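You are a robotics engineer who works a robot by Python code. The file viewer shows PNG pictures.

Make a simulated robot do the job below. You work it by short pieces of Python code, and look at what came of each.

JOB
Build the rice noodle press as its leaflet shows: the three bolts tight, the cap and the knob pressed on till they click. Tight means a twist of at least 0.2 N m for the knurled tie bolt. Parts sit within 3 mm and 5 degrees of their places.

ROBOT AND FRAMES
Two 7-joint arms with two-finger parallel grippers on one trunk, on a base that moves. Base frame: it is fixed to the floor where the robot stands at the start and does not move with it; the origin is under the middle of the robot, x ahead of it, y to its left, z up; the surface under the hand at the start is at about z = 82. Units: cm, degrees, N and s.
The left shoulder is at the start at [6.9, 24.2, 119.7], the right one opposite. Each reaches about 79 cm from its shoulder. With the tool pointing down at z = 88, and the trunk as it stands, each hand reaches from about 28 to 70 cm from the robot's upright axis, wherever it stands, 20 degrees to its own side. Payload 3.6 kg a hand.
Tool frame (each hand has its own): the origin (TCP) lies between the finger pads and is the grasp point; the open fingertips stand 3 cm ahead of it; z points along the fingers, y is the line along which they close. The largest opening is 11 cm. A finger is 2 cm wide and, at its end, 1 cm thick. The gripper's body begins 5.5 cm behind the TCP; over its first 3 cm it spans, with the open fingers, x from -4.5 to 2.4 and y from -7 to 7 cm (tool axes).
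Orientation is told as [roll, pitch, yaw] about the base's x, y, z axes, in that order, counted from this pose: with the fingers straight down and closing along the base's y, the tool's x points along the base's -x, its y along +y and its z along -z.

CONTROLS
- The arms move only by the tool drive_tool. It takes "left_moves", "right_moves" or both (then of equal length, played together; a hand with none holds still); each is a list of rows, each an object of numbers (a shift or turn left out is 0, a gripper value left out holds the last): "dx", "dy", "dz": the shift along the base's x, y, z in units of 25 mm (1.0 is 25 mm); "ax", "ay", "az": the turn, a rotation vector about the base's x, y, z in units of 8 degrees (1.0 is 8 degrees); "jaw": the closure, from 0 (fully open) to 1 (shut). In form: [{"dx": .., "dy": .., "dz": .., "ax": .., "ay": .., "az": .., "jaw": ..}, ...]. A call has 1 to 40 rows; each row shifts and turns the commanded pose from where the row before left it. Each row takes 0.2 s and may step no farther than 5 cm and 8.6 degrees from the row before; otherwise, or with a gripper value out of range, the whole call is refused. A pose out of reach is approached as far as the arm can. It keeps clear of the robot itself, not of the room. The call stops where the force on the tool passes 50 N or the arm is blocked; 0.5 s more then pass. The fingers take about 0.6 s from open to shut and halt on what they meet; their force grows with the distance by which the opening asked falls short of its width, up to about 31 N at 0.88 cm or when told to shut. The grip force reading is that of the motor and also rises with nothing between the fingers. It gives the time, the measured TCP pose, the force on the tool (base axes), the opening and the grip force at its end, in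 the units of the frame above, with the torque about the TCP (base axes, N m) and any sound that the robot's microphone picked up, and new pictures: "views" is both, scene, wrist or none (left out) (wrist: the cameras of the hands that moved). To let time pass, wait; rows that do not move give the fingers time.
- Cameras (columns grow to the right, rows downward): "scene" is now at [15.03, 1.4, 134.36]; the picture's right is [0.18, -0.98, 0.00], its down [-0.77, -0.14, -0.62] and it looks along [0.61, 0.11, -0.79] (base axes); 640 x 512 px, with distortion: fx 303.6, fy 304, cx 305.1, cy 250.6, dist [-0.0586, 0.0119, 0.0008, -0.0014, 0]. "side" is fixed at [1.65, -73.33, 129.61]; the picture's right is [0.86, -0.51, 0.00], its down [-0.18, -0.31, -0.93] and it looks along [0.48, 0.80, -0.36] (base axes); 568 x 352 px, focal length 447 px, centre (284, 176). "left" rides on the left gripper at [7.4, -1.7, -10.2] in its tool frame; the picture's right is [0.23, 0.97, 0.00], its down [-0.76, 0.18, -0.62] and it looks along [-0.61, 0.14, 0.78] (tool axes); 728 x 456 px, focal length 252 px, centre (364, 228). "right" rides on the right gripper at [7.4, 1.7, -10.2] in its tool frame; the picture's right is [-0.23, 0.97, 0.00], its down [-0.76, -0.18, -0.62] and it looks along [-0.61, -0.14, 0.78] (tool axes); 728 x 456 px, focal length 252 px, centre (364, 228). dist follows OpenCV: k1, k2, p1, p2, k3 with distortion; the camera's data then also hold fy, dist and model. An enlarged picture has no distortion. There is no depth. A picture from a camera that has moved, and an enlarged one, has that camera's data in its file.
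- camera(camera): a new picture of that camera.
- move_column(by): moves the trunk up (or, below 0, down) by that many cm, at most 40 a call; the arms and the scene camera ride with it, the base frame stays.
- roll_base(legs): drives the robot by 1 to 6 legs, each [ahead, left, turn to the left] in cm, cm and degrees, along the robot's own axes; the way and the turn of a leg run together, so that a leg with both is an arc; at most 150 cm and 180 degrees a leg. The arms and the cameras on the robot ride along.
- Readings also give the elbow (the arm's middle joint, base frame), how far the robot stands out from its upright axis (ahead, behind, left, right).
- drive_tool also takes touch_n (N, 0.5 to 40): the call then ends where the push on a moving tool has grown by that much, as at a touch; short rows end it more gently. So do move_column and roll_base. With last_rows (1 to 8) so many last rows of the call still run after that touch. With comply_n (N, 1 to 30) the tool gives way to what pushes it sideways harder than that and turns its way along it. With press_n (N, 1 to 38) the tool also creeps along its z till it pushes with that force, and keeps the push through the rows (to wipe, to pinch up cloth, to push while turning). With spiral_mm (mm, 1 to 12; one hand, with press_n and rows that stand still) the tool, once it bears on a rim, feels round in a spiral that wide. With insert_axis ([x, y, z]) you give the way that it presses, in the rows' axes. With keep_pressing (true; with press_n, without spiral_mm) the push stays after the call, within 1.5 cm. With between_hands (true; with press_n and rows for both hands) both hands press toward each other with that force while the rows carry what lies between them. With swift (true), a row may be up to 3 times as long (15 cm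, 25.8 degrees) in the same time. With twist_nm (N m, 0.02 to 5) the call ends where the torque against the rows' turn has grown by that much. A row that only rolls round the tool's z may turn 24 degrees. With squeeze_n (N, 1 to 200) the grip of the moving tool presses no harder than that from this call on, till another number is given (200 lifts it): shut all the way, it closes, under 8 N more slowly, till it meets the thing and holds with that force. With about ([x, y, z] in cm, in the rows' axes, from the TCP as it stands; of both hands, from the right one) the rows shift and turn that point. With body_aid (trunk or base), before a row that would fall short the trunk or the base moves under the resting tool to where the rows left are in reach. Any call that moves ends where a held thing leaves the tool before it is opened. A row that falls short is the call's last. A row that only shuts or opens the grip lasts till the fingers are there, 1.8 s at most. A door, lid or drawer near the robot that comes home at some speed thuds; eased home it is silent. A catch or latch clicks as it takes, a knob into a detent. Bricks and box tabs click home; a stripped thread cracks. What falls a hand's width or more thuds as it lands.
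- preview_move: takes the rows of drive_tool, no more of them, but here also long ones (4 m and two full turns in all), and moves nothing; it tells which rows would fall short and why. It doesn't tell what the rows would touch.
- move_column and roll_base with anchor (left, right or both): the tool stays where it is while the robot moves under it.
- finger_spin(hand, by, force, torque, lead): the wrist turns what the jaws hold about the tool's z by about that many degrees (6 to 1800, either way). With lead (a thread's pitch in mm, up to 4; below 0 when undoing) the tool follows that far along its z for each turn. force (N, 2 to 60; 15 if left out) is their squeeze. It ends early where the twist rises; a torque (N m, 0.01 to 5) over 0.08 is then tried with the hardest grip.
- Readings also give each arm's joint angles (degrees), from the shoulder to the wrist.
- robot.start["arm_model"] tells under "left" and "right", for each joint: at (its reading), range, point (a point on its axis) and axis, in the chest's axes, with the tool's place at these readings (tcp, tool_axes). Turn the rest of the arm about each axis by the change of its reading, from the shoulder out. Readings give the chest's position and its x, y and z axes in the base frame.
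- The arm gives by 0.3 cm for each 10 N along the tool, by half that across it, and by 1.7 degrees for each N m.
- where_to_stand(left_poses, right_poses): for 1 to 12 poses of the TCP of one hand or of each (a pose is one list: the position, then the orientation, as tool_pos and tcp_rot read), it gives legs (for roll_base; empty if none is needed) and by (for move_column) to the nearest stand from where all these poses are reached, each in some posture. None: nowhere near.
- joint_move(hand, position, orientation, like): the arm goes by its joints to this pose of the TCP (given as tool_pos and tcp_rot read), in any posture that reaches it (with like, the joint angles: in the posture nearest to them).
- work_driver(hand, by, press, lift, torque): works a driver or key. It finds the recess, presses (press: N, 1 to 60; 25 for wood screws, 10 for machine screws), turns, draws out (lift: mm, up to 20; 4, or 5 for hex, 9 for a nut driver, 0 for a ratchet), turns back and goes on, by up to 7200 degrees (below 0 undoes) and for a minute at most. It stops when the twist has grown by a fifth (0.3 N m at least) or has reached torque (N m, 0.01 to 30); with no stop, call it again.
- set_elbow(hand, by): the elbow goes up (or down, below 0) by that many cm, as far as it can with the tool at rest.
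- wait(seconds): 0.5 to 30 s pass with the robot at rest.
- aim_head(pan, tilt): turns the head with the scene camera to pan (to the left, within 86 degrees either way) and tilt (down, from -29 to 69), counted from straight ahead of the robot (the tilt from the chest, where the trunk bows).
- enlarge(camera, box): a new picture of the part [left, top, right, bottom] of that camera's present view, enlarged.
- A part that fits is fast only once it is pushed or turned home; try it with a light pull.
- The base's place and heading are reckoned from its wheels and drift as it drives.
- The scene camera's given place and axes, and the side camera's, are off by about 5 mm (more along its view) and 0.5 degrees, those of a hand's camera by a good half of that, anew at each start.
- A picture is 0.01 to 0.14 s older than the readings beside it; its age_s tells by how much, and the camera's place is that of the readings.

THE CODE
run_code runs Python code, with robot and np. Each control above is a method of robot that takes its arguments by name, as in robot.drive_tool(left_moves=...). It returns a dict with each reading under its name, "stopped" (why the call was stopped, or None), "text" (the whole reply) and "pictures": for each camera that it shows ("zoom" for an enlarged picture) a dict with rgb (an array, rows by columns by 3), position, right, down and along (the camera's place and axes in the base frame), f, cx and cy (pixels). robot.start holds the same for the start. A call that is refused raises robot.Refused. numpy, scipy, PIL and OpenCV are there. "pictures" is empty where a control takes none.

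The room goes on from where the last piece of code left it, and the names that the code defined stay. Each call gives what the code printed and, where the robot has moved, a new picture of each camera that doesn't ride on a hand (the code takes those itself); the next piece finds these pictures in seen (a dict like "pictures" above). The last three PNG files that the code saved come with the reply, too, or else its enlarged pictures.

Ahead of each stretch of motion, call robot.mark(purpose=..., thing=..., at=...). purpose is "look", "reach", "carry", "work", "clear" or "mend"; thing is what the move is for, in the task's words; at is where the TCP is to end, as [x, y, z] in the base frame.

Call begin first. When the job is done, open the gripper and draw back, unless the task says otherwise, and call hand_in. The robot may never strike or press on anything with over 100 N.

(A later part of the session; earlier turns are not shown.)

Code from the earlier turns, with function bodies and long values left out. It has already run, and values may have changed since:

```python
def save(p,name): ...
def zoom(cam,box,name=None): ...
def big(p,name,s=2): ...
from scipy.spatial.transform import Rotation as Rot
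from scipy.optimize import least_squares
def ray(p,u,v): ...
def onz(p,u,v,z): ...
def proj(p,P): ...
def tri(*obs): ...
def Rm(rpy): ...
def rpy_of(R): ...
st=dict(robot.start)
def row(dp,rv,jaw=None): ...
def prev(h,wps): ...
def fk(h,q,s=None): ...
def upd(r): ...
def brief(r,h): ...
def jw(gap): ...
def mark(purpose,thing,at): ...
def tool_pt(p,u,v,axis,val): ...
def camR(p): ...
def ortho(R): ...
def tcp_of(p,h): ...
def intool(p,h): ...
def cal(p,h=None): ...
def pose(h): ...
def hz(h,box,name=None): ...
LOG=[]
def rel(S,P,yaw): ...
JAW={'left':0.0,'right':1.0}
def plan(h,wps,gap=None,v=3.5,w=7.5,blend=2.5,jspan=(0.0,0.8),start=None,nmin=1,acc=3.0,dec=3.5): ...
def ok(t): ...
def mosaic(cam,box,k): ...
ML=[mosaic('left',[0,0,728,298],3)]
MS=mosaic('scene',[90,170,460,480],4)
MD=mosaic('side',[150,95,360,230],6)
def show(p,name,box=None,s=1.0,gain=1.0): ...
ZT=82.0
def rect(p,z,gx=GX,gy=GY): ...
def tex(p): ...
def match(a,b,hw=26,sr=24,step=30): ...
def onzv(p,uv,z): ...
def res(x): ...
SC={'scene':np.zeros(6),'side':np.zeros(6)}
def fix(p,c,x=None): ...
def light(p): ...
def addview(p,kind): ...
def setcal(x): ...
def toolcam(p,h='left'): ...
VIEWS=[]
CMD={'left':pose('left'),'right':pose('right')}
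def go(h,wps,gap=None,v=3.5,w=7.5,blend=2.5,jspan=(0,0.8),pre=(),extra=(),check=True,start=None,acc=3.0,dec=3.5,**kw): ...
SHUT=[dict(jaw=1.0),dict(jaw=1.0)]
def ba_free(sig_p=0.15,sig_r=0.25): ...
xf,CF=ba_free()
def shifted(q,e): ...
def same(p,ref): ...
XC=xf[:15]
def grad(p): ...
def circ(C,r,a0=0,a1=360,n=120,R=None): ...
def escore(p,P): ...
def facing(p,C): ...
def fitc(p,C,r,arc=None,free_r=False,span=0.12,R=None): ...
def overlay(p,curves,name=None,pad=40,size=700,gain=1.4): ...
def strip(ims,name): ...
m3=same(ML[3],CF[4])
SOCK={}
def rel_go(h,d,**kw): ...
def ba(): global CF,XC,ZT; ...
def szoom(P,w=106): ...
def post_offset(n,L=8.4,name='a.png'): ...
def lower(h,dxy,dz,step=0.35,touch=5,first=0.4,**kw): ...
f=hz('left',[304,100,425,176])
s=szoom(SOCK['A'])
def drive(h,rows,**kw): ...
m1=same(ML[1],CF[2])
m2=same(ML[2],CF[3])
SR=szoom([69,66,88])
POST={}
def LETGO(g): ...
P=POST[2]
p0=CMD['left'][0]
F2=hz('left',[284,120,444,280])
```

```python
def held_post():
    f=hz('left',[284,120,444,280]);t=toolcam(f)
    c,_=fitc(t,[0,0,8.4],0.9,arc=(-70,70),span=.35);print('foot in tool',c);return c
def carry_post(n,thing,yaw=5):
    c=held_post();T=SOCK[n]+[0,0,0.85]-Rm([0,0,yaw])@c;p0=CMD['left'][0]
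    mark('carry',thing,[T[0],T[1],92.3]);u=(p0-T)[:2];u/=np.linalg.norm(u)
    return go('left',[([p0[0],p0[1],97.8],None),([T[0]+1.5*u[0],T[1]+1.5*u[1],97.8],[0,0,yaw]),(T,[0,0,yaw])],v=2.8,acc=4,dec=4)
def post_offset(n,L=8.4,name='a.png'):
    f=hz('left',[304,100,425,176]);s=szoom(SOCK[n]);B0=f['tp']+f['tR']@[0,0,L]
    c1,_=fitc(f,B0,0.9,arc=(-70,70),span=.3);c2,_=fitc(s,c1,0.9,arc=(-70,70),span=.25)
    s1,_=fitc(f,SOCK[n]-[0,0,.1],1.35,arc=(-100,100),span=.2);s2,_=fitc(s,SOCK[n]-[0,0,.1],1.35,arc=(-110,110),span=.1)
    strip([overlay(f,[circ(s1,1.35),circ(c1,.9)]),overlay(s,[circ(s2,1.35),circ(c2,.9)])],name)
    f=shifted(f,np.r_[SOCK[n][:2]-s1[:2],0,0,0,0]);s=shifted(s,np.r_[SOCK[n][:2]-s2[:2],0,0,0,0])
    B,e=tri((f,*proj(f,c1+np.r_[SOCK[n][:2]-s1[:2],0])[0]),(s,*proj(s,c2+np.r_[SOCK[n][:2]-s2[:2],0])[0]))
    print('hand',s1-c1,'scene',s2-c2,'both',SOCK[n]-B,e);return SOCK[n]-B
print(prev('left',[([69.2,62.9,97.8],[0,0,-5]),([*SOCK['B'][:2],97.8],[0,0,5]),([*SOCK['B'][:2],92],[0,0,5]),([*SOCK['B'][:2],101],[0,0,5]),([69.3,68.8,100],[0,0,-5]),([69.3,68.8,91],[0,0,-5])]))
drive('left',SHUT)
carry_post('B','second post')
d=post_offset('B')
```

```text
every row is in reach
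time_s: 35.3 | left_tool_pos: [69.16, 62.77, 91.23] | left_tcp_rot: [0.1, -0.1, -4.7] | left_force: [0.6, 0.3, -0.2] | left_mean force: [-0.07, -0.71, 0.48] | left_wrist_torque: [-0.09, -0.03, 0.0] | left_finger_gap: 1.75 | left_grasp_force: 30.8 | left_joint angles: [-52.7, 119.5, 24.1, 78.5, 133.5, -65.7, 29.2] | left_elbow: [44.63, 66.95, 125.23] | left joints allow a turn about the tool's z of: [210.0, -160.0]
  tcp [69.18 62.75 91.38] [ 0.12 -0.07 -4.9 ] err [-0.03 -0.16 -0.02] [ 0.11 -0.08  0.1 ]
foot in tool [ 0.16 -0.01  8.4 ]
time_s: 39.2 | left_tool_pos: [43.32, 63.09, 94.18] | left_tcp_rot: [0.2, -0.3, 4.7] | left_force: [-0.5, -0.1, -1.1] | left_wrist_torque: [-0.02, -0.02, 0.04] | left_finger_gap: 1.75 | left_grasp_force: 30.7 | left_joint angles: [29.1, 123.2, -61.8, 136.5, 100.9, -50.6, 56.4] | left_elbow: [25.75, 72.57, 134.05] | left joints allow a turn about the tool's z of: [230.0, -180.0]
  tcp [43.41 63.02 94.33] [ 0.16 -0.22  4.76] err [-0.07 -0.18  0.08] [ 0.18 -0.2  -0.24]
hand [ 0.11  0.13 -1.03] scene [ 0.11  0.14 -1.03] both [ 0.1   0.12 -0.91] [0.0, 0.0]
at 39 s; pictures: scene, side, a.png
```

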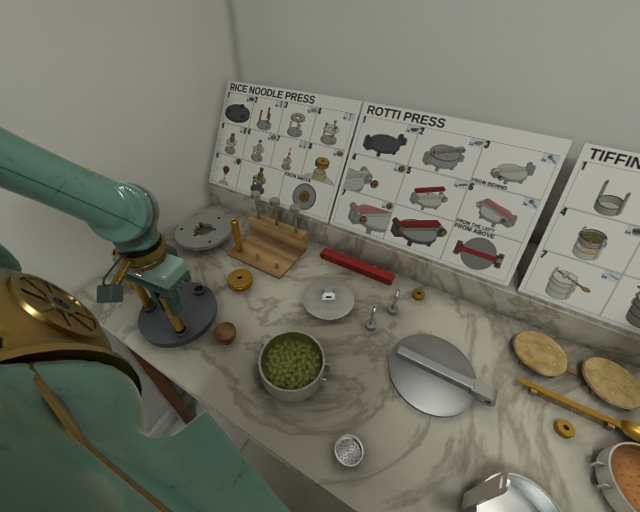

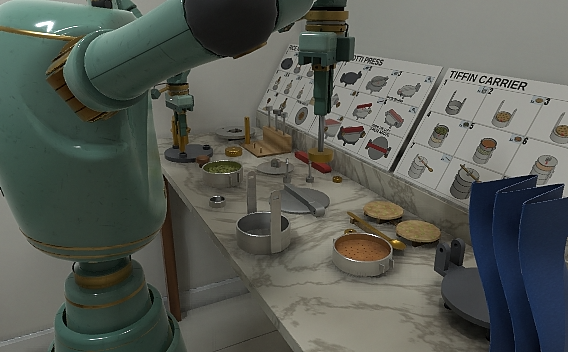

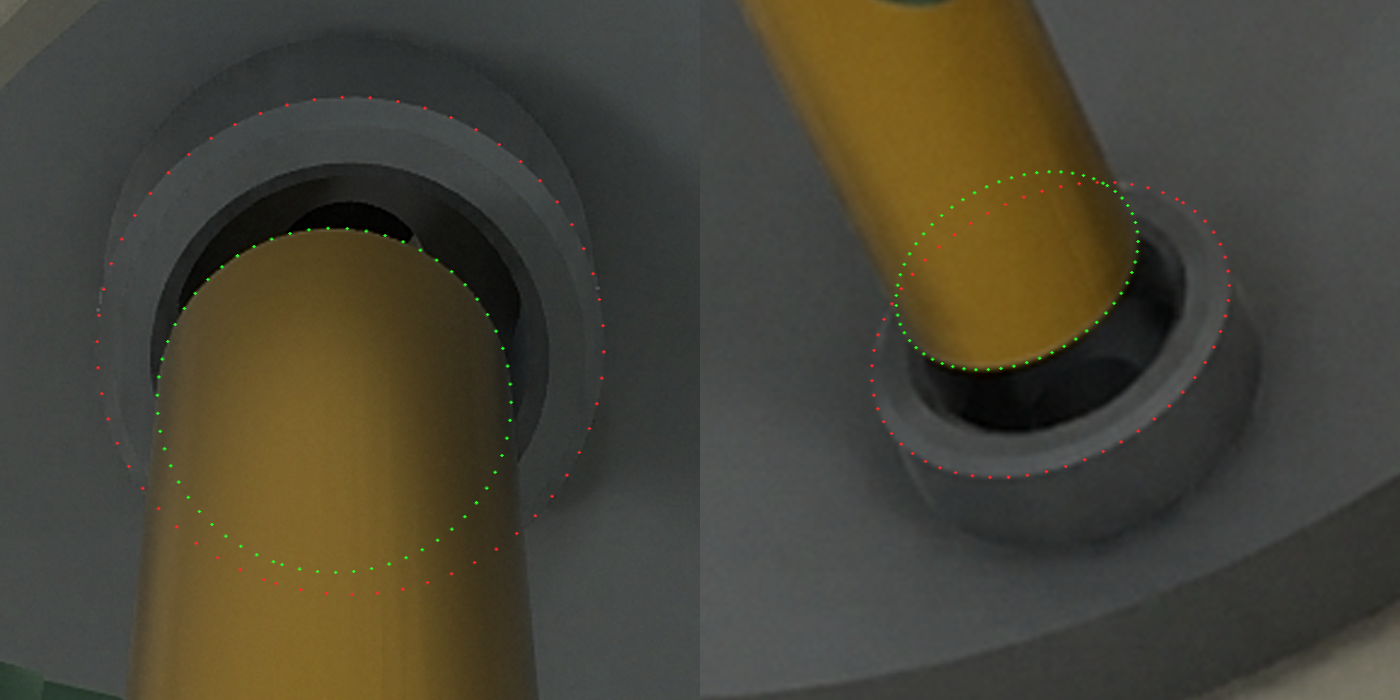

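```python
r=lower('left',d[:2],2.6)
z=LOG[-1][3][2]
assert z<92.55, z
P=POST[1]+[0.1,0,0];p0=CMD['left'][0]
mark('clear','second post',p0);drive('left',LETGO(3.8))
mark('reach','third post',[P[0],P[1],91.4])
r=go('left',[([p0[0],p0[1],101],None),([P[0],P[1],100],[0,0,-5]),([P[0],P[1],91.4],[0,0,-5])],blend=3.5)
F2=hz('left',[284,120,444,280]);big(F2,'a.png',1)
ML.append(mosaic('left',[0,0,728,298],3));show(ML[-1],'c.png',s=2/3)
```

```text
time_s: 41.3 | left_tool_pos: [43.41, 63.25, 92.19] | left_tcp_rot: [0.2, -0.2, 4.7] | left_force: [-0.6, -0.1, -1.1] | left_wrist_torque: [-0.01, 0.05, -0.04] | left_finger_gap: 1.75 | left_grasp_force: 30.6 | left_joint angles: [27.6, 119.7, -63.0, 134.8, 96.3, -49.6, 58.8] | left_elbow: [26.58, 73.62, 132.56] | left joints allow a turn about the tool's z of: [230.0, -110.0] | stopped in row 8 (left hand): the force on the tool changed by as much as was asked; the commanded pose now lies on the row's line, as far along as the tool got
  tcp [43.63 63.26 92.28] [ 0.12 -0.19  4.81] err [ 0.05 -0.06  0.  ] [ 0.13 -0.18 -0.19]
time_s: 41.8 | left_tool_pos: [43.37, 63.26, 92.19] | left_tcp_rot: [0.3, -0.1, 4.8] | left_force: [0.1, -0.1, -1.0] | left_mean force: [-0.39, 0.21, -0.64] | left_wrist_torque: [-0.03, 0.01, 0.04] | left_finger_gap: 3.76 | left_grasp_force: 0.0 | left_joint angles: [27.6, 119.8, -63.0, 134.9, 96.2, -49.5, 58.7] | left_elbow: [26.89, 73.48, 132.67] | left joints allow a turn about the tool's z of: [230.0, -110.0]
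  tcp [43.6  63.27 92.29] [ 0.12 -0.16  4.8 ] err [ 0.02 -0.05  0.01] [ 0.14 -0.15 -0.2 ]
time_s: 45.5 | left_tool_pos: [68.94, 68.71, 91.33] | left_tcp_rot: [0.6, -0.1, -4.9] | left_force: [-0.8, -0.2, -0.9] | left_wrist_torque: [0.02, 0.02, 0.04] | left_finger_gap: 3.76 | left_grasp_force: 0.1 | left_joint angles: [-53.4, 116.7, 22.1, 70.3, 137.9, -67.2, 18.4] | left_elbow: [43.72, 67.87, 124.4] | left joints allow a turn about the tool's z of: [190.0, -170.0]
  tcp [69.03 68.79 91.44] [ 0.56 -0.1  -4.89] err [-0.39  0.05  0.04] [ 0.55 -0.14  0.11]
at 46 s; pictures: scene, side, a.png, c.png
```

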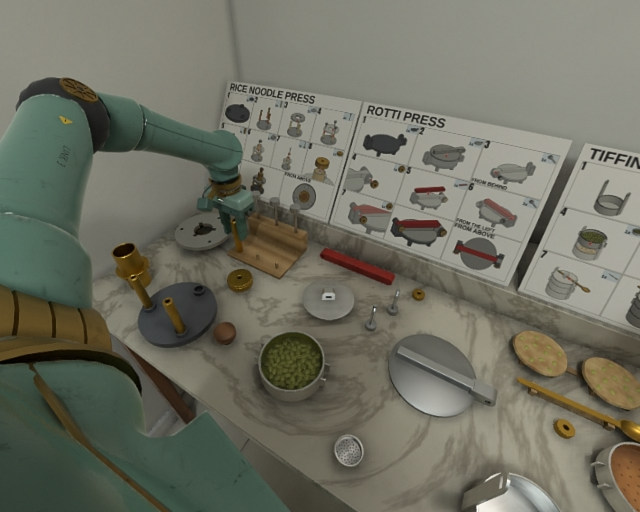

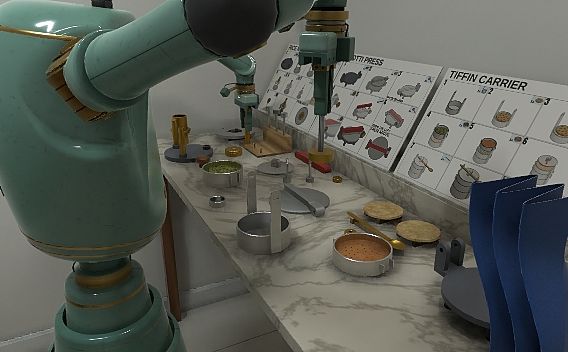

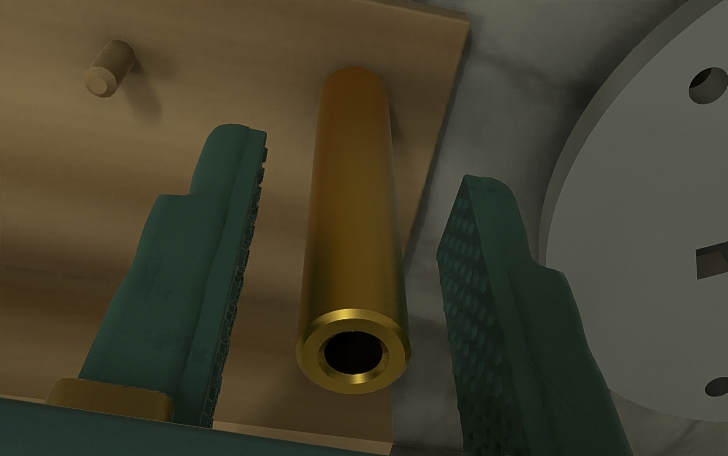

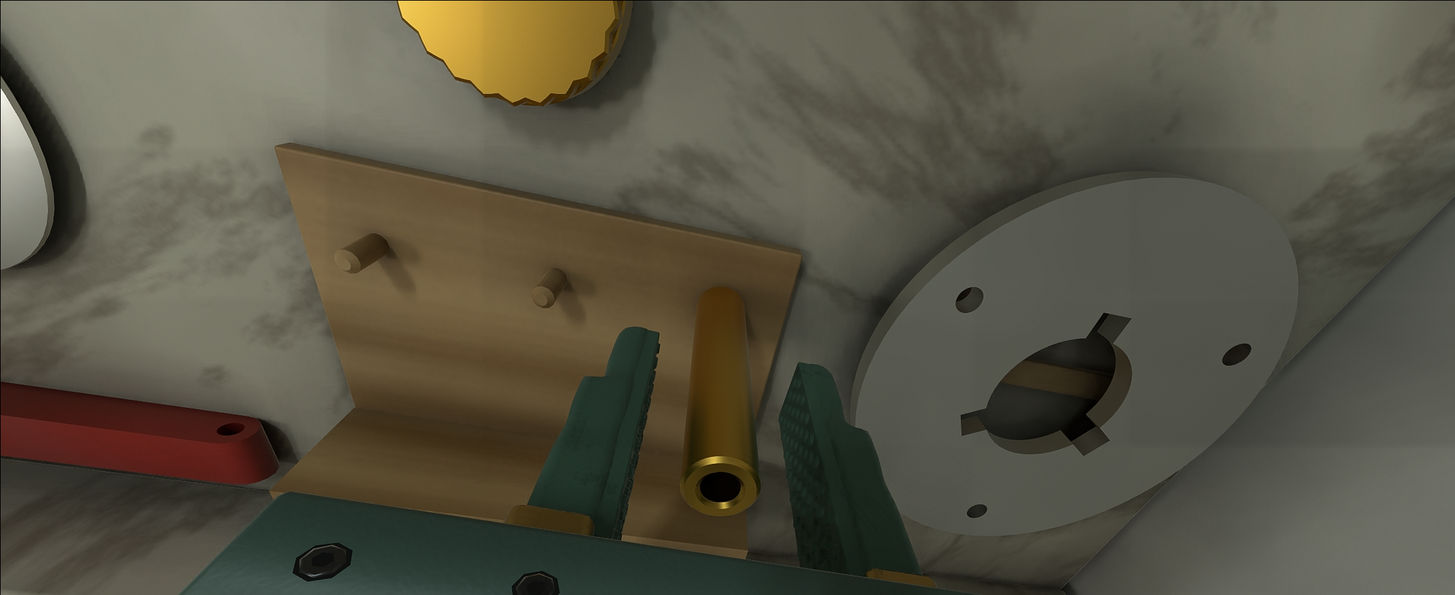

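```python
RZ=hz('left',[420,80,660,275])
drive('left',SHUT)
carry_post('C','third post',yaw=0)
d=post_offset('C',L=8.45)
```

```text
time_s: 46.3 | left_tool_pos: [68.92, 68.66, 91.29] | left_tcp_rot: [0.6, -0.1, -4.9] | left_force: [-0.3, -0.3, 0.1] | left_mean force: [-0.24, 0.09, 0.26] | left_wrist_torque: [0.0, -0.02, 0.03] | left_finger_gap: 1.75 | left_grasp_force: 31.0 | left_joint angles: [-53.4, 116.7, 22.1, 70.4, 137.8, -67.1, 18.5] | left_elbow: [43.72, 67.87, 124.4] | left joints allow a turn about the tool's z of: [190.0, -170.0]
  tcp [69.01 68.75 91.41] [ 0.56 -0.08 -4.89] err [-0.41  0.01  0.01] [ 0.55 -0.12  0.11]
foot in tool [-0.24 -0.03  8.4 ]
time_s: 49.4 | left_tool_pos: [52.8, 67.52, 94.05] | left_tcp_rot: [0.1, 0.0, 0.1] | left_force: [-0.4, -0.7, -1.3] | left_wrist_torque: [0.0, -0.01, 0.01] | left_finger_gap: 1.75 | left_grasp_force: 31.1 | left_joint angles: [19.9, 112.9, -45.5, 113.5, 117.4, -61.6, 39.3] | left_elbow: [30.31, 73.8, 129.92] | left joints allow a turn about the tool's z of: [220.0, -180.0]
  tcp [52.87 67.68 94.08] [0.12 0.05 0.  ] err [ 0.    0.13 -0.16] [0.12 0.05 0.  ]
hand [ 0.   -0.06 -0.74] scene [-0.04 -0.18 -0.74] both [ 0.06 -0.04 -0.79] [0.01, 0.01]
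at 49 s; pictures: scene, side, a.png
```

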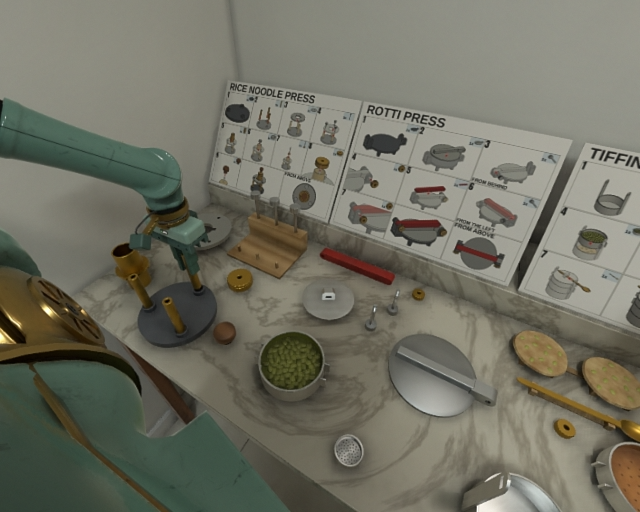

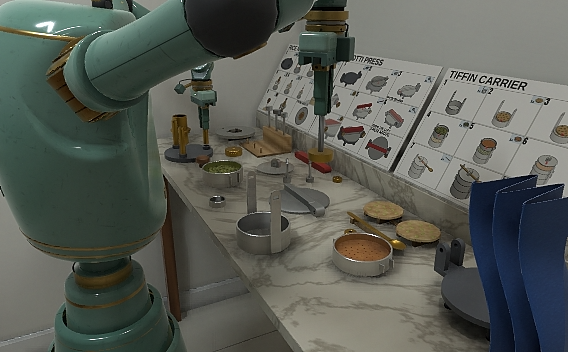

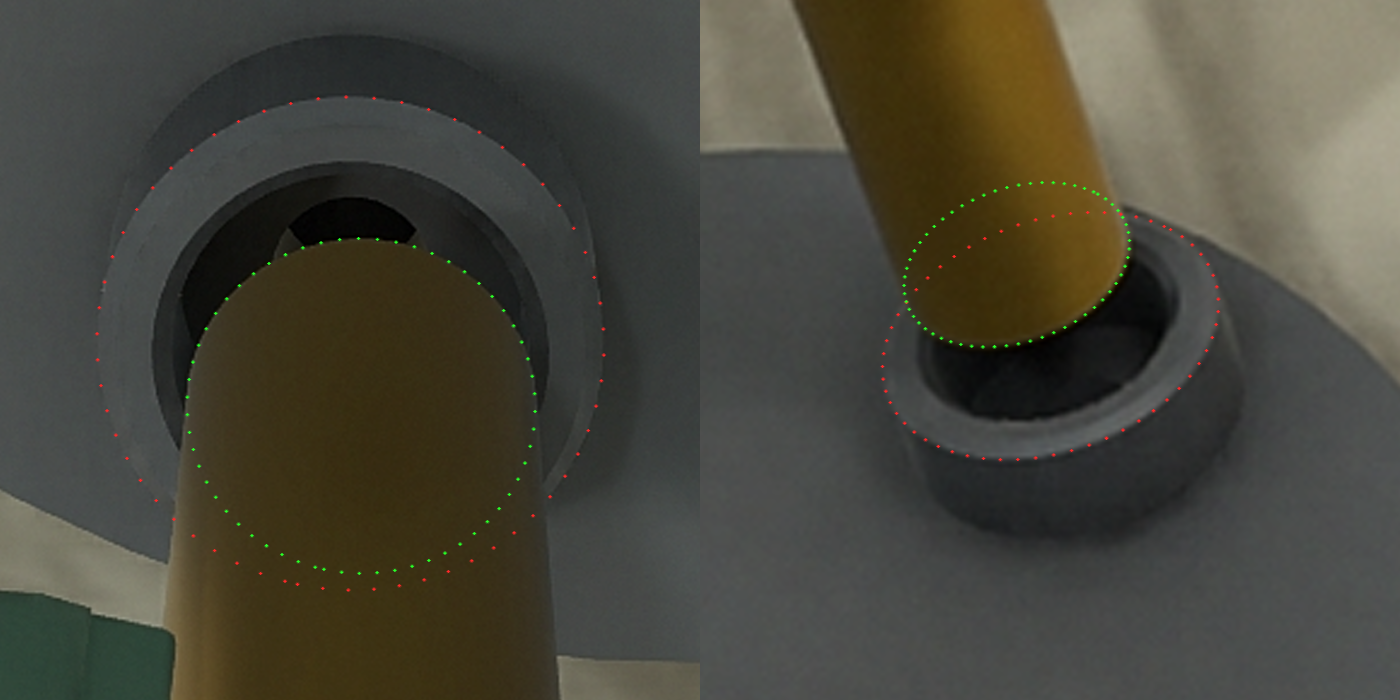

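```python
r=lower('left',d[:2],2.4)
z=LOG[-1][3][2]
assert z<92.6, z
addview(ML[4],'left');ba()
SRG=szoom([69.5,81,84.5]);big(SRG,'a.png')
DRG=zoom('side',[195,110,290,169]);big(DRG,'b.png')
rz=same(RZ,CF[5]);show(rz,'c.png',s=2,gain=1.5)
```

```text
time_s: 51.5 | left_tool_pos: [52.81, 67.29, 92.12] | left_tcp_rot: [0.8, 0.0, 0.2] | left_force: [0.1, 0.9, -1.5] | left_wrist_torque: [0.1, -0.04, -0.01] | left_finger_gap: 1.75 | left_grasp_force: 31.5 | left_joint angles: [18.0, 110.4, -45.1, 113.2, 113.2, -60.6, 41.8] | left_elbow: [30.64, 74.2, 128.78] | left joints allow a turn about the tool's z of: [220.0, -180.0] | stopped in row 7 (left hand): the force on the tool changed by as much as was asked; the commanded pose now lies on the row's line, as far along as the tool got
  tcp [52.89 67.48 92.3 ] [ 0.8  -0.01  0.1 ] err [-0.04 -0.03  0.  ] [ 0.8  -0.01  0.1 ]
matches [48, 53, 38, 26, 1]
[-0.402, 0.228, 0.458, -0.219, -0.07, -0.033, 0.4, -0.269, -0.182, 0.128, -0.561, -0.186, 82.255, 0.969, 0.097] rms 0.9698962087840154
[[ 0.    0.   -0.   -0.   -0.   -0.  ]
 [-0.03  0.21 -0.12  0.04  0.04  0.  ]
 [-0.03 -0.04 -0.05  0.03 -0.   -0.08]
 [-0.05  0.02  0.06 -0.   -0.03  0.06]
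 [ 0.13 -0.03  0.07  0.03  0.    0.  ]
 [ 0.01 -0.05  0.   -0.08 -0.01  0.01]]
at 51 s; pictures: scene, side, a.png, b.png, c.png
```

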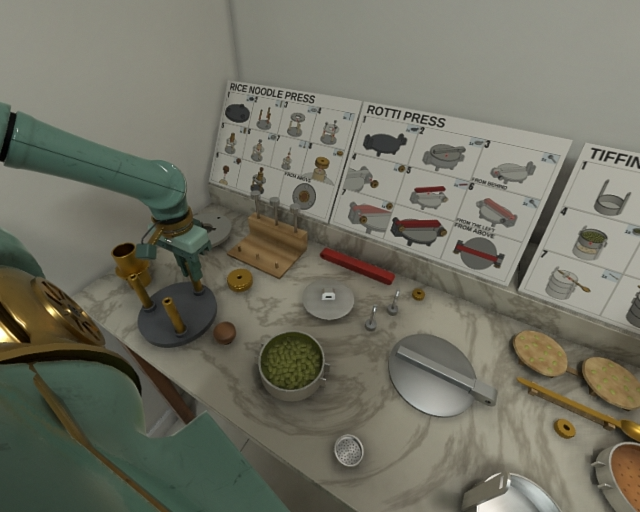

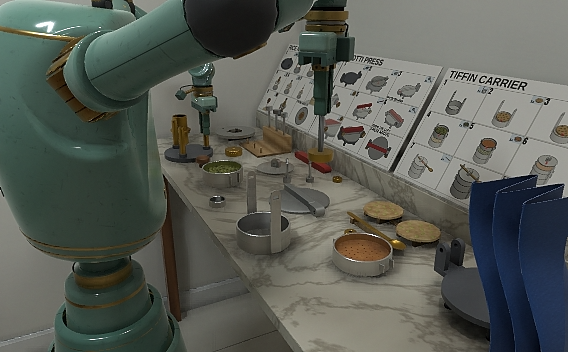

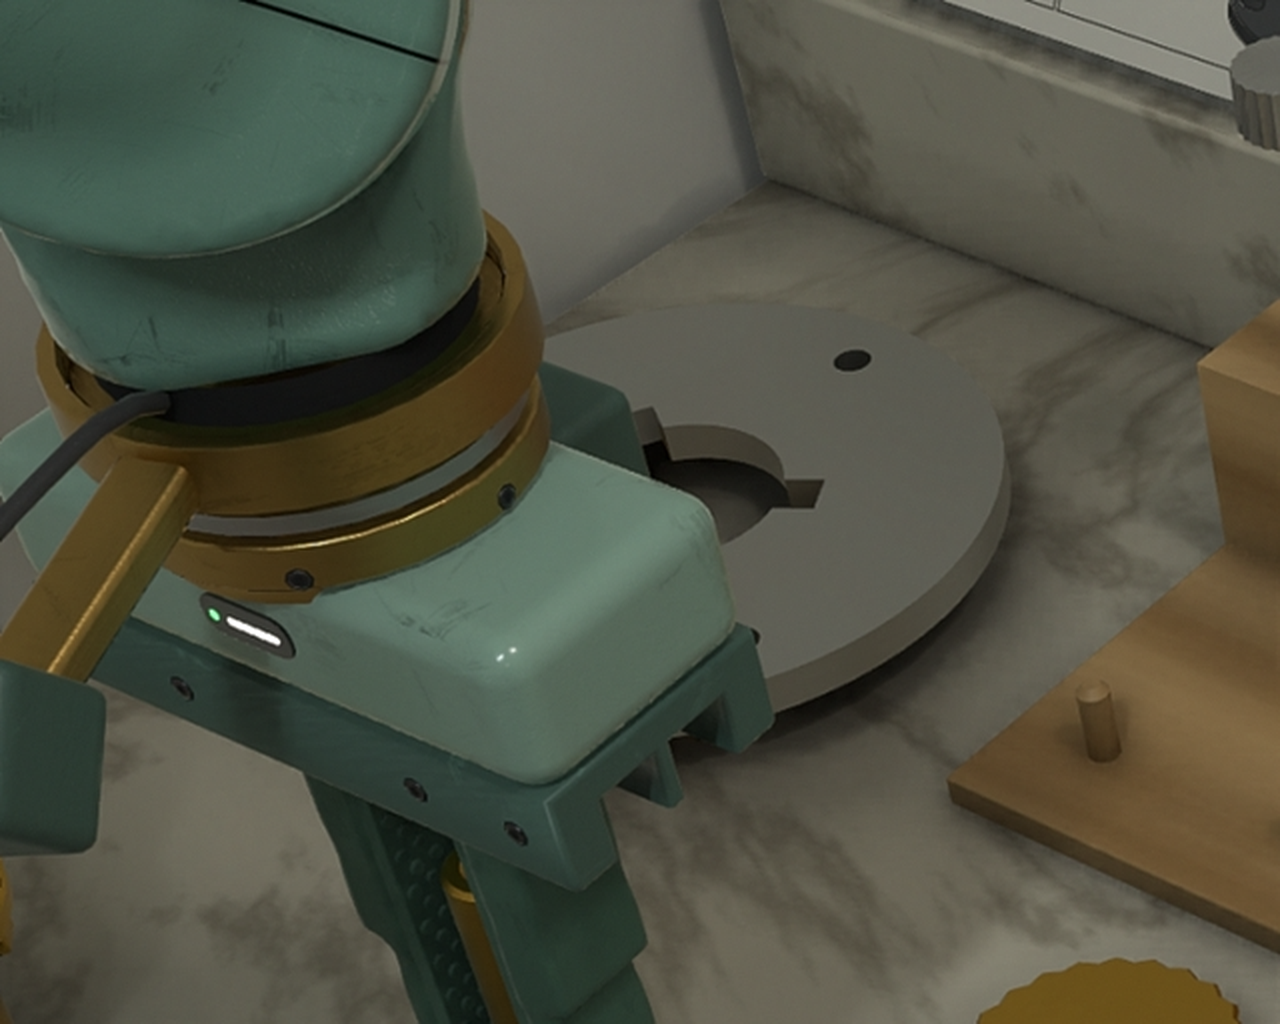

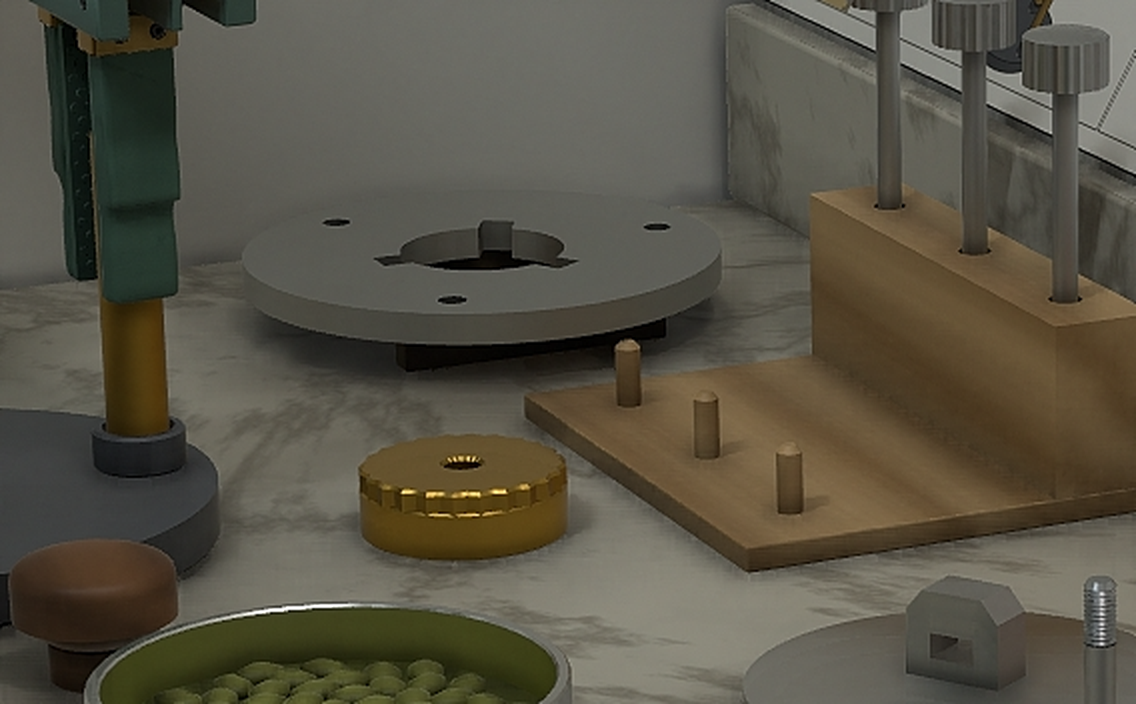

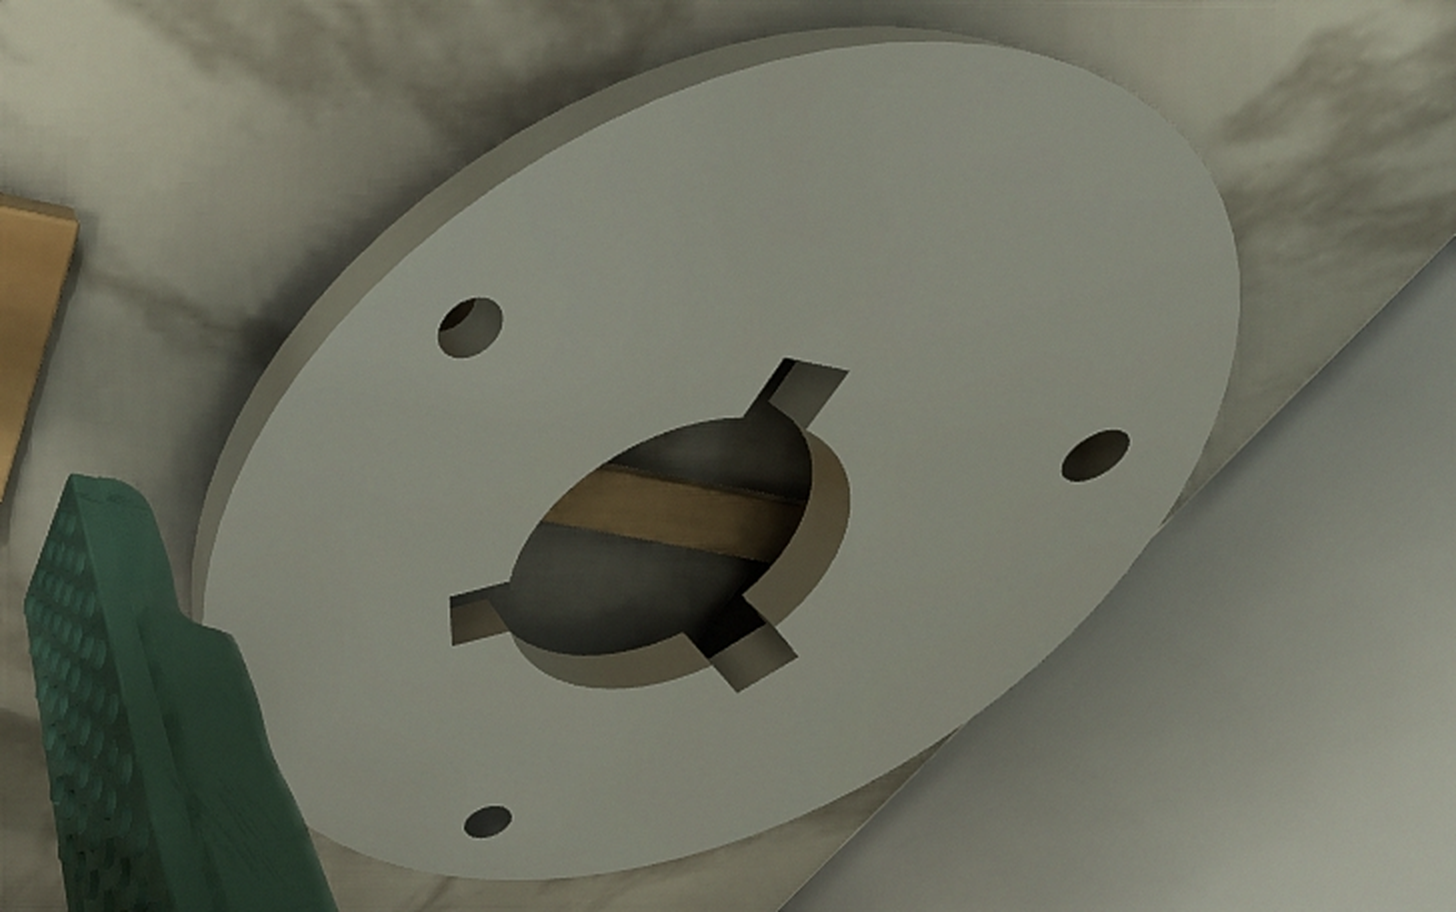

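```python
ms=same(MS,CF[0]);m1=same(ML[1],CF[2]);m4=same(ML[4],CF[5]);m3=same(ML[3],CF[4]);m0=same(ML[0],CF[1])
def tric(ps,C,r,**kw):
    cs=[fitc(p,C,r,**kw) for p in ps];X,e=tri(*[(p,*proj(p,c[0])[0]) for p,c in zip(ps,cs)]);return X,e,[round(float(c[1]),3) for c in cs]
H=[]
for a,b in (((470,327),(503,287)),((1096,455),(395,238)),((488,821),(540,196))):
    C,_=tri((rz,a[0]/2,a[1]/2),(ms,*b));X,e,rr=tric([rz,ms,m1],C,0.44,free_r=True,span=.06);H.append(X);print(X,e,rr)
H=np.array(H);RC=H.mean(0);print('centre',RC,np.linalg.norm(H-RC,axis=1),np.degrees(np.arctan2(*(H-RC).T[1::-1])))
zr=RC[2]
def pol(P,C): d=P-C;return round(float(np.hypot(d[0],d[1])),2),round(float(np.degrees(np.arctan2(d[1],d[0]))),1)
print('outer',[pol(onz(rz,u/2,v/2,zr),RC) for u,v in((1240,290),(930,41),(500,880),(205,600))])
print('inner',[pol(onz(rz,u/2,v/2,zr),RC) for u,v in((850,500),(610,688),(640,443))])
print('notch',[pol(onz(rz,u/2,v/2,zr),RC) for u,v in((784,357),(849,371),(798,656),(738,693),(452,645),(450,597))])
print('thick',[ (dz,pol(onz(rz,811/2,470/2,zr-dz),RC)) for dz in(0.9,1.0,1.1,1.2)])
print('bar',[onz(rz,u/2,v/2,82.55) for u,v in((610,464),(805,502),(542,522),(770,562))])
print('wall',onz(rz,780/2,910/2,ZT),onz(rz,1455/2,235/2,ZT),onz(m3,1216*1.5,274*1.5,ZT))
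for n in 'ABC':
    SOCK[n],e,_=tric([m3,ms],SOCK[n],0.95,span=.05,arc=(-120,30) if n=='A' else None);print(n,SOCK[n],e)
BC=sum(SOCK.values())/3;print(BC,[pol(SOCK[n],BC) for n in 'ABC'])
# side camera into the same frame
SP=[(SOCK['A'],(158,299)),(SOCK['B'],(198,351.5)),(SOCK['C'],(339,305)),(H[0],(497,240.5)),(H[1],(438.5,201.5))]
capC,e,_=tric([m0,ms,m1],tri((m0,838*1.5,304*1.5),(ms,621,425))[0],0.55,span=.08);print('cap',capC,e)
SP+=[(capC,(502,323))]
p3,e=tri((m0,772*1.5,457*1.5),(ms,755,267),(m1,727*1.5,335*1.5));print(p3,e);SP+=[(p3,(663,177))]
nut,e=tri((ms,1318,487),(m1,67*1.5,311*1.5));print(nut,e);SP+=[(nut,(1124,495))]
rh,e=tri((ms,943,344),(m0,679*1.5,467*1.5));print(rh,e);SP+=[(rh,(875,357))]
die=onz(ms,1049,1107,ZT+1.7);SP+=[(die,(404,624))]
def res(x): q=fix(MD,'side',x);return np.r_[np.concatenate([(proj(q,P)[0]-uv)*(0.2 if P is die else 1) for P,uv in SP]),x[:3]/2,x[3:]/2]
s=least_squares(res,np.zeros(6));SC['side']=s.x;SIDE=fix(MD,'side');print(s.x,s.fun,SIDE['position'])
drg=same(DRG,SIDE);print('rail',onz(drg,405/2,370/2,ZT),onz(drg,666/2,337/2,ZT),onz(drg,396/2,362/2,ZT))
print('rack',onz(ms,573,331,ZT+.6),tri((same(SRG,CF[0]),1198/2,363/2),(drg,810/2,193/2)))
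```

```text
[67.11 76.91 84.65] [0.0, 0.01, 0.01] [0.45, 0.43, 0.449]
[67.68 87.55 84.66] [0.0, 0.0, 0.0] [0.445, 0.419, 0.447]
[76.63 81.75 84.64] [0.01, 0.01, 0.01] [0.449, 0.424, 0.445]
centre [70.47 82.07 84.65] [6.16 6.15 6.17] [-123.1   117.03   -3.01]
outer [(7.77, 134.4), (7.75, -172.2), (7.78, 5.4), (7.72, -76.7)]
inner [(2.67, 124.9), (2.65, 7.6), (2.63, -139.4)]
notch [(3.61, -174.6), (3.61, 167.8), (3.62, 65.7), (3.65, 48.5), (3.6, -54.3), (3.58, -71.4)]
thick [(0.9, (2.6, 127.0)), (1.0, (2.65, 125.1)), (1.1, (2.71, 123.2)), (1.2, (2.77, 121.4))]
bar [array([69.79, 81.66, 82.55]), array([70.01, 85.58, 82.55]), array([71.06, 81.03, 82.55]), array([71.29, 85.72, 82.55])]
wall [80.72 92.34 82.26] [64.24 93.18 82.26] [37.77 94.28 82.26]
A [44.46 73.8  85.06] [0.01, 0.01]
B [43.34 63.19 85.04] [0.0, 0.0]
C [53.1  67.52 85.04] [0.0, 0.0]
[46.97 68.17 85.05] [(6.16, 114.0), (6.16, -126.1), (6.17, -6.0)]
cap [60.83 62.19 84.12] [0.02, 0.01, 0.0]
[68.66 56.79 92.91] [0.02, 0.03, 0.01]
[76.49 23.73 83.4 ] [0.01, 0.01]
[77.77 48.57 82.91] [0.01, 0.01]
[ 0.6  -0.7  -0.27 -0.02 -0.48 -0.02] [ 0.36  0.36  0.26  0.28 -0.   -0.16 -0.73 -1.09 -0.29 -1.14 -0.74  0.45 -0.28 -0.28 -0.87 -1.74  2.33  3.46 -0.05 -0.54  0.3  -0.35 -0.13 -0.01
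 -0.24 -0.01] [  2.16 -73.64 130.36]
rail [65.76 77.76 82.26] [74.55 76.92 82.26] [65.88 78.74 82.26]
rack [67.2  71.33 82.86] (array([76.74, 70.76, 88.14]), [0.02, 0.02])
at 51 s; pictures: none, as the robot has not moved
```

```python
a=np.radians(-123.05);G=np.r_[RC[:2]+5.11*np.array([np.cos(a),np.sin(a)]),86.1]
p0=CMD['left'][0]
mark('clear','third post',p0);drive('left',LETGO(3.8))
mark('reach','ring plate',G)
Gc=G+[0.15,0,0]
r=go('left',[([p0[0],p0[1],100.5],None),([Gc[0],Gc[1],97],[0,0,-30]),(Gc,[0,0,-33.05])],gap=7.0,jspan=(.25,.6),blend=3.5,dec=5)
ML.append(mosaic('left',[0,0,728,298],3));show(ML[-1],'c.png',s=2/3)
SPT=szoom([*BC[:2],90]);big(SPT,'a.png')
def dzoom(P,w=95):
    u,v=proj(same(seen['side'],SIDE),P)[0];h=w*352/568;l=min(max(u-w/2,0),568-w);t=min(max(v-h/2,0),352-h)
    return same(zoom('side',[l,t,l+w,t+h]),SIDE)
DPT=dzoom([*BC[:2],89]);big(DPT,'b.png')
```

```text
time_s: 52.0 | left_tool_pos: [52.72, 67.13, 92.09] | left_tcp_rot: [0.3, -0.2, 0.2] | left_force: [-0.4, -0.2, 0.4] | left_mean force: [-0.46, 0.44, 0.01] | left_wrist_torque: [0.0, 0.0, -0.01] | left_finger_gap: 3.76 | left_grasp_force: 0.1 | left_joint angles: [18.2, 110.4, -45.5, 113.3, 113.3, -60.0, 41.4] | left_elbow: [30.74, 74.25, 128.94] | left joints allow a turn about the tool's z of: [220.0, -180.0]
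  tcp [52.94 67.32 92.27] [ 0.29 -0.21  0.14] err [ 0.02 -0.19 -0.03] [ 0.29 -0.21  0.14]
time_s: 55.5 | left_tool_pos: [67.66, 77.69, 85.79] | left_tcp_rot: [0.0, -0.1, -33.2] | left_force: [-1.1, 0.0, 0.2] | left_wrist_torque: [0.0, 0.0, -0.01] | left_finger_gap: 6.97 | left_grasp_force: 0.0 | left_joint angles: [40.5, 59.4, -13.8, 47.9, 90.5, -107.0, -14.0] | left_elbow: [40.32, 67.87, 107.2] | left joints allow a turn about the tool's z of: [150.0, -180.0]
  tcp [67.76 77.52 85.89] [  0.12  -0.08 -33.28] err [-0.07 -0.27 -0.21] [ 0.06 -0.14 -0.23]
at 55 s; pictures: scene, side, c.png, a.png, b.png
```

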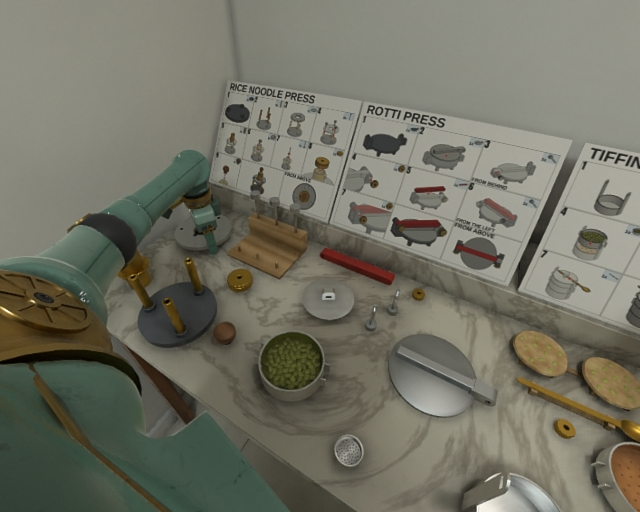

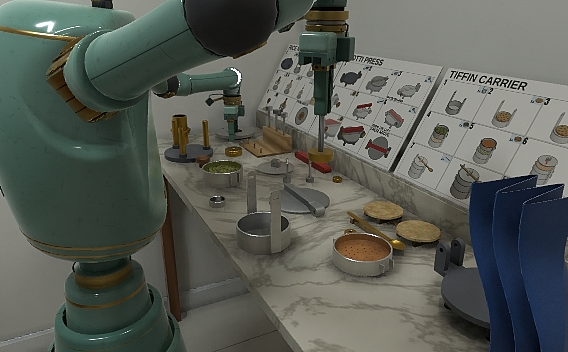

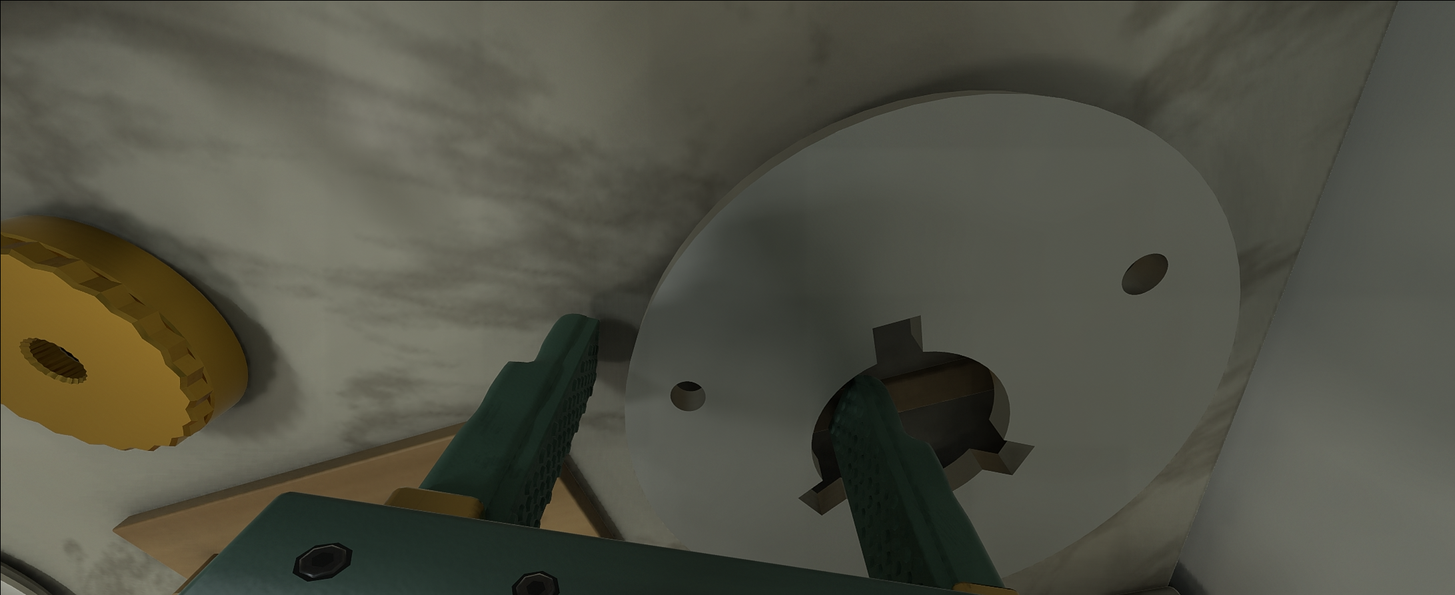

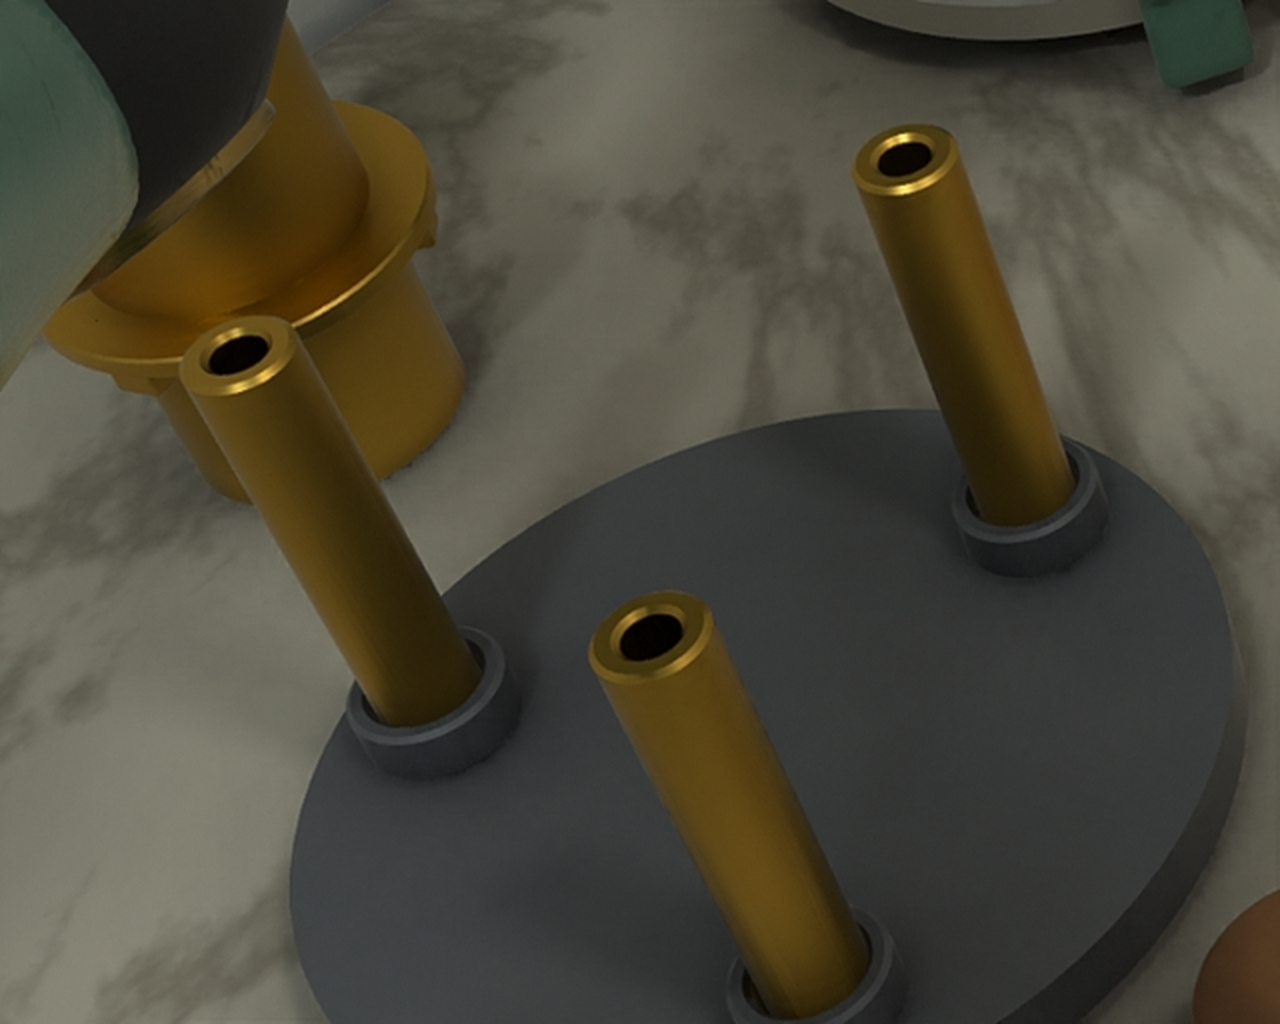

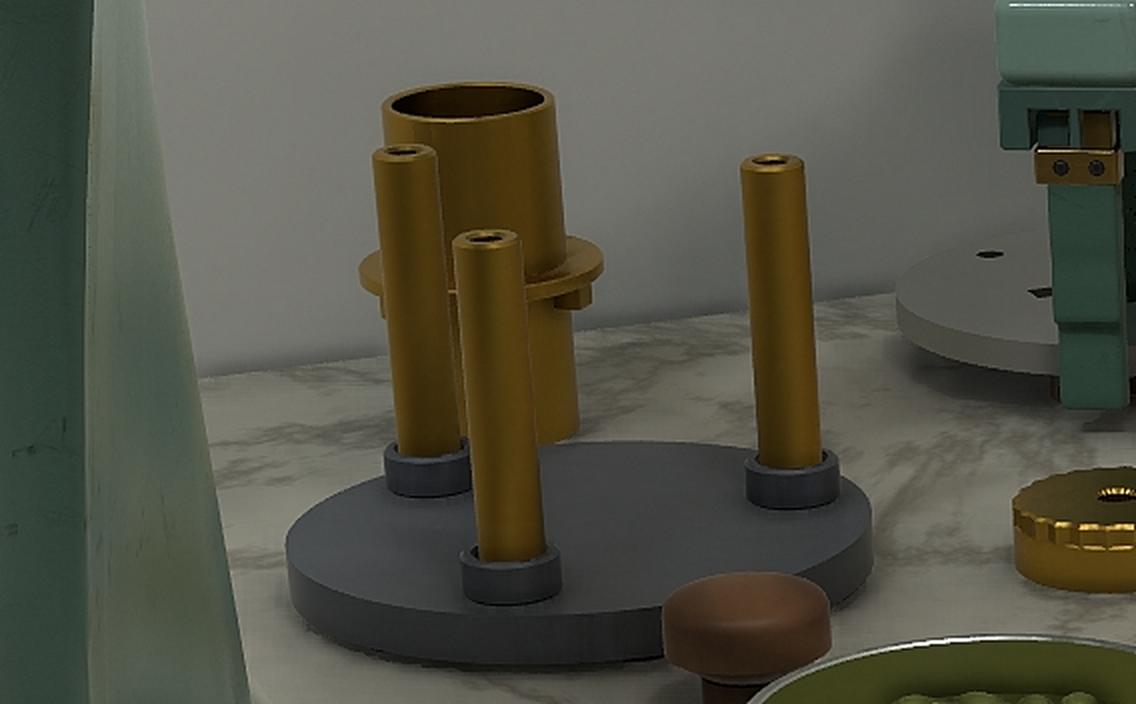

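```python
addview(ML[5],'left');ba()
ms=same(MS,CF[0]);m3=same(ML[3],CF[4]);m5=same(ML[5],CF[6])
for n in 'ABC': SOCK[n],e,_=tric([m3,ms],SOCK[n],0.95,span=.05,arc=(-120,30) if n=='A' else None)
BC=sum(SOCK.values())/3;print(SOCK,BC)
ZB=BC[2]-1.2;print('base disc',tric([m3,ms],[*BC[:2],ZB],8.1,free_r=True,span=.06),tric([m3,ms],[*BC[:2],ZB],8.2,free_r=True,span=.06))
spt=same(SPT,CF[0]);dpt=DPT
for n in 'ABC':
    s1,_=fitc(spt,SOCK[n]-[0,0,.1],1.35,arc=(-100,100),span=.15);t1,_=fitc(spt,SOCK[n]+[0,0,8.68],0.9,span=.25)
    s2,_=fitc(dpt,SOCK[n]-[0,0,.1],1.35,arc=(-110,110),span=.2);t2,_=fitc(dpt,SOCK[n]+[0,0,8.68],0.9,span=.3)
    print(n,'scene sock',s1-SOCK[n],'top-sock',t1-s1,'side',s2-SOCK[n],t2-s2)
h1,_=fitc(m5,onz(m5,688*1.5,396*1.5,84.65),.45,span=.05);h2,_=fitc(m5,onz(m5,1145*1.5,274*1.5,84.65),.45,span=.05)
print(h1,h2,m5['tp'],[m5['tR'].T@(h-m5['tp']) for h in(h1,h2)])
```

```text
matches [21, 27, 21, 17, 4, 18]
[-0.398, 0.229, 0.455, -0.216, -0.077, -0.027, 0.366, -0.258, -0.086, 0.125, -0.546, -0.172, 82.274, 0.97, 0.098] rms 0.9424197250180157
[[-0.   -0.   -0.    0.    0.    0.  ]
 [-0.01  0.21 -0.17  0.04  0.05 -0.01]
 [-0.04 -0.06 -0.08  0.04  0.01 -0.09]
 [-0.06  0.01  0.04  0.   -0.02  0.04]
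 [ 0.17 -0.05  0.04  0.03  0.01 -0.01]
 [ 0.01 -0.08 -0.01 -0.08 -0.   -0.  ]
 [-0.    0.07  0.13 -0.03 -0.03  0.07]]
{'A': array([44.49, 73.77, 85.08]), 'B': array([43.36, 63.18, 85.05]), 'C': array([53.11, 67.5 , 85.05])} [46.99 68.15 85.06]
base disc (array([46.99, 68.15, 83.96]), [0.0, 0.0], [8.176, 8.157]) (array([46.99, 68.15, 83.96]), [0.0, 0.0], [8.176, 8.156])
A scene sock [ 0.03  0.07 -0.1 ] top-sock [-0.04 -0.1   8.78] side [-0.01  0.37 -0.1 ] [0.05 0.   8.78]
B scene sock [ 0.03  0.06 -0.1 ] top-sock [ 0.06 -0.02  8.78] side [ 0.01  0.39 -0.1 ] [0.19 0.29 8.78]
C scene sock [ 0.05  0.06 -0.1 ] top-sock [-0.06 -0.11  8.78] side [ 0.09  0.24 -0.1 ] [-0.04 -0.06  8.78]
[67.1  76.88 84.65] [67.66 87.51 84.65] [67.76 77.59 86.03] [array([ 0.17, -0.96,  1.37]), array([5.52, 8.25, 1.38])]
at 55 s; pictures: none, as the robot has not moved
```

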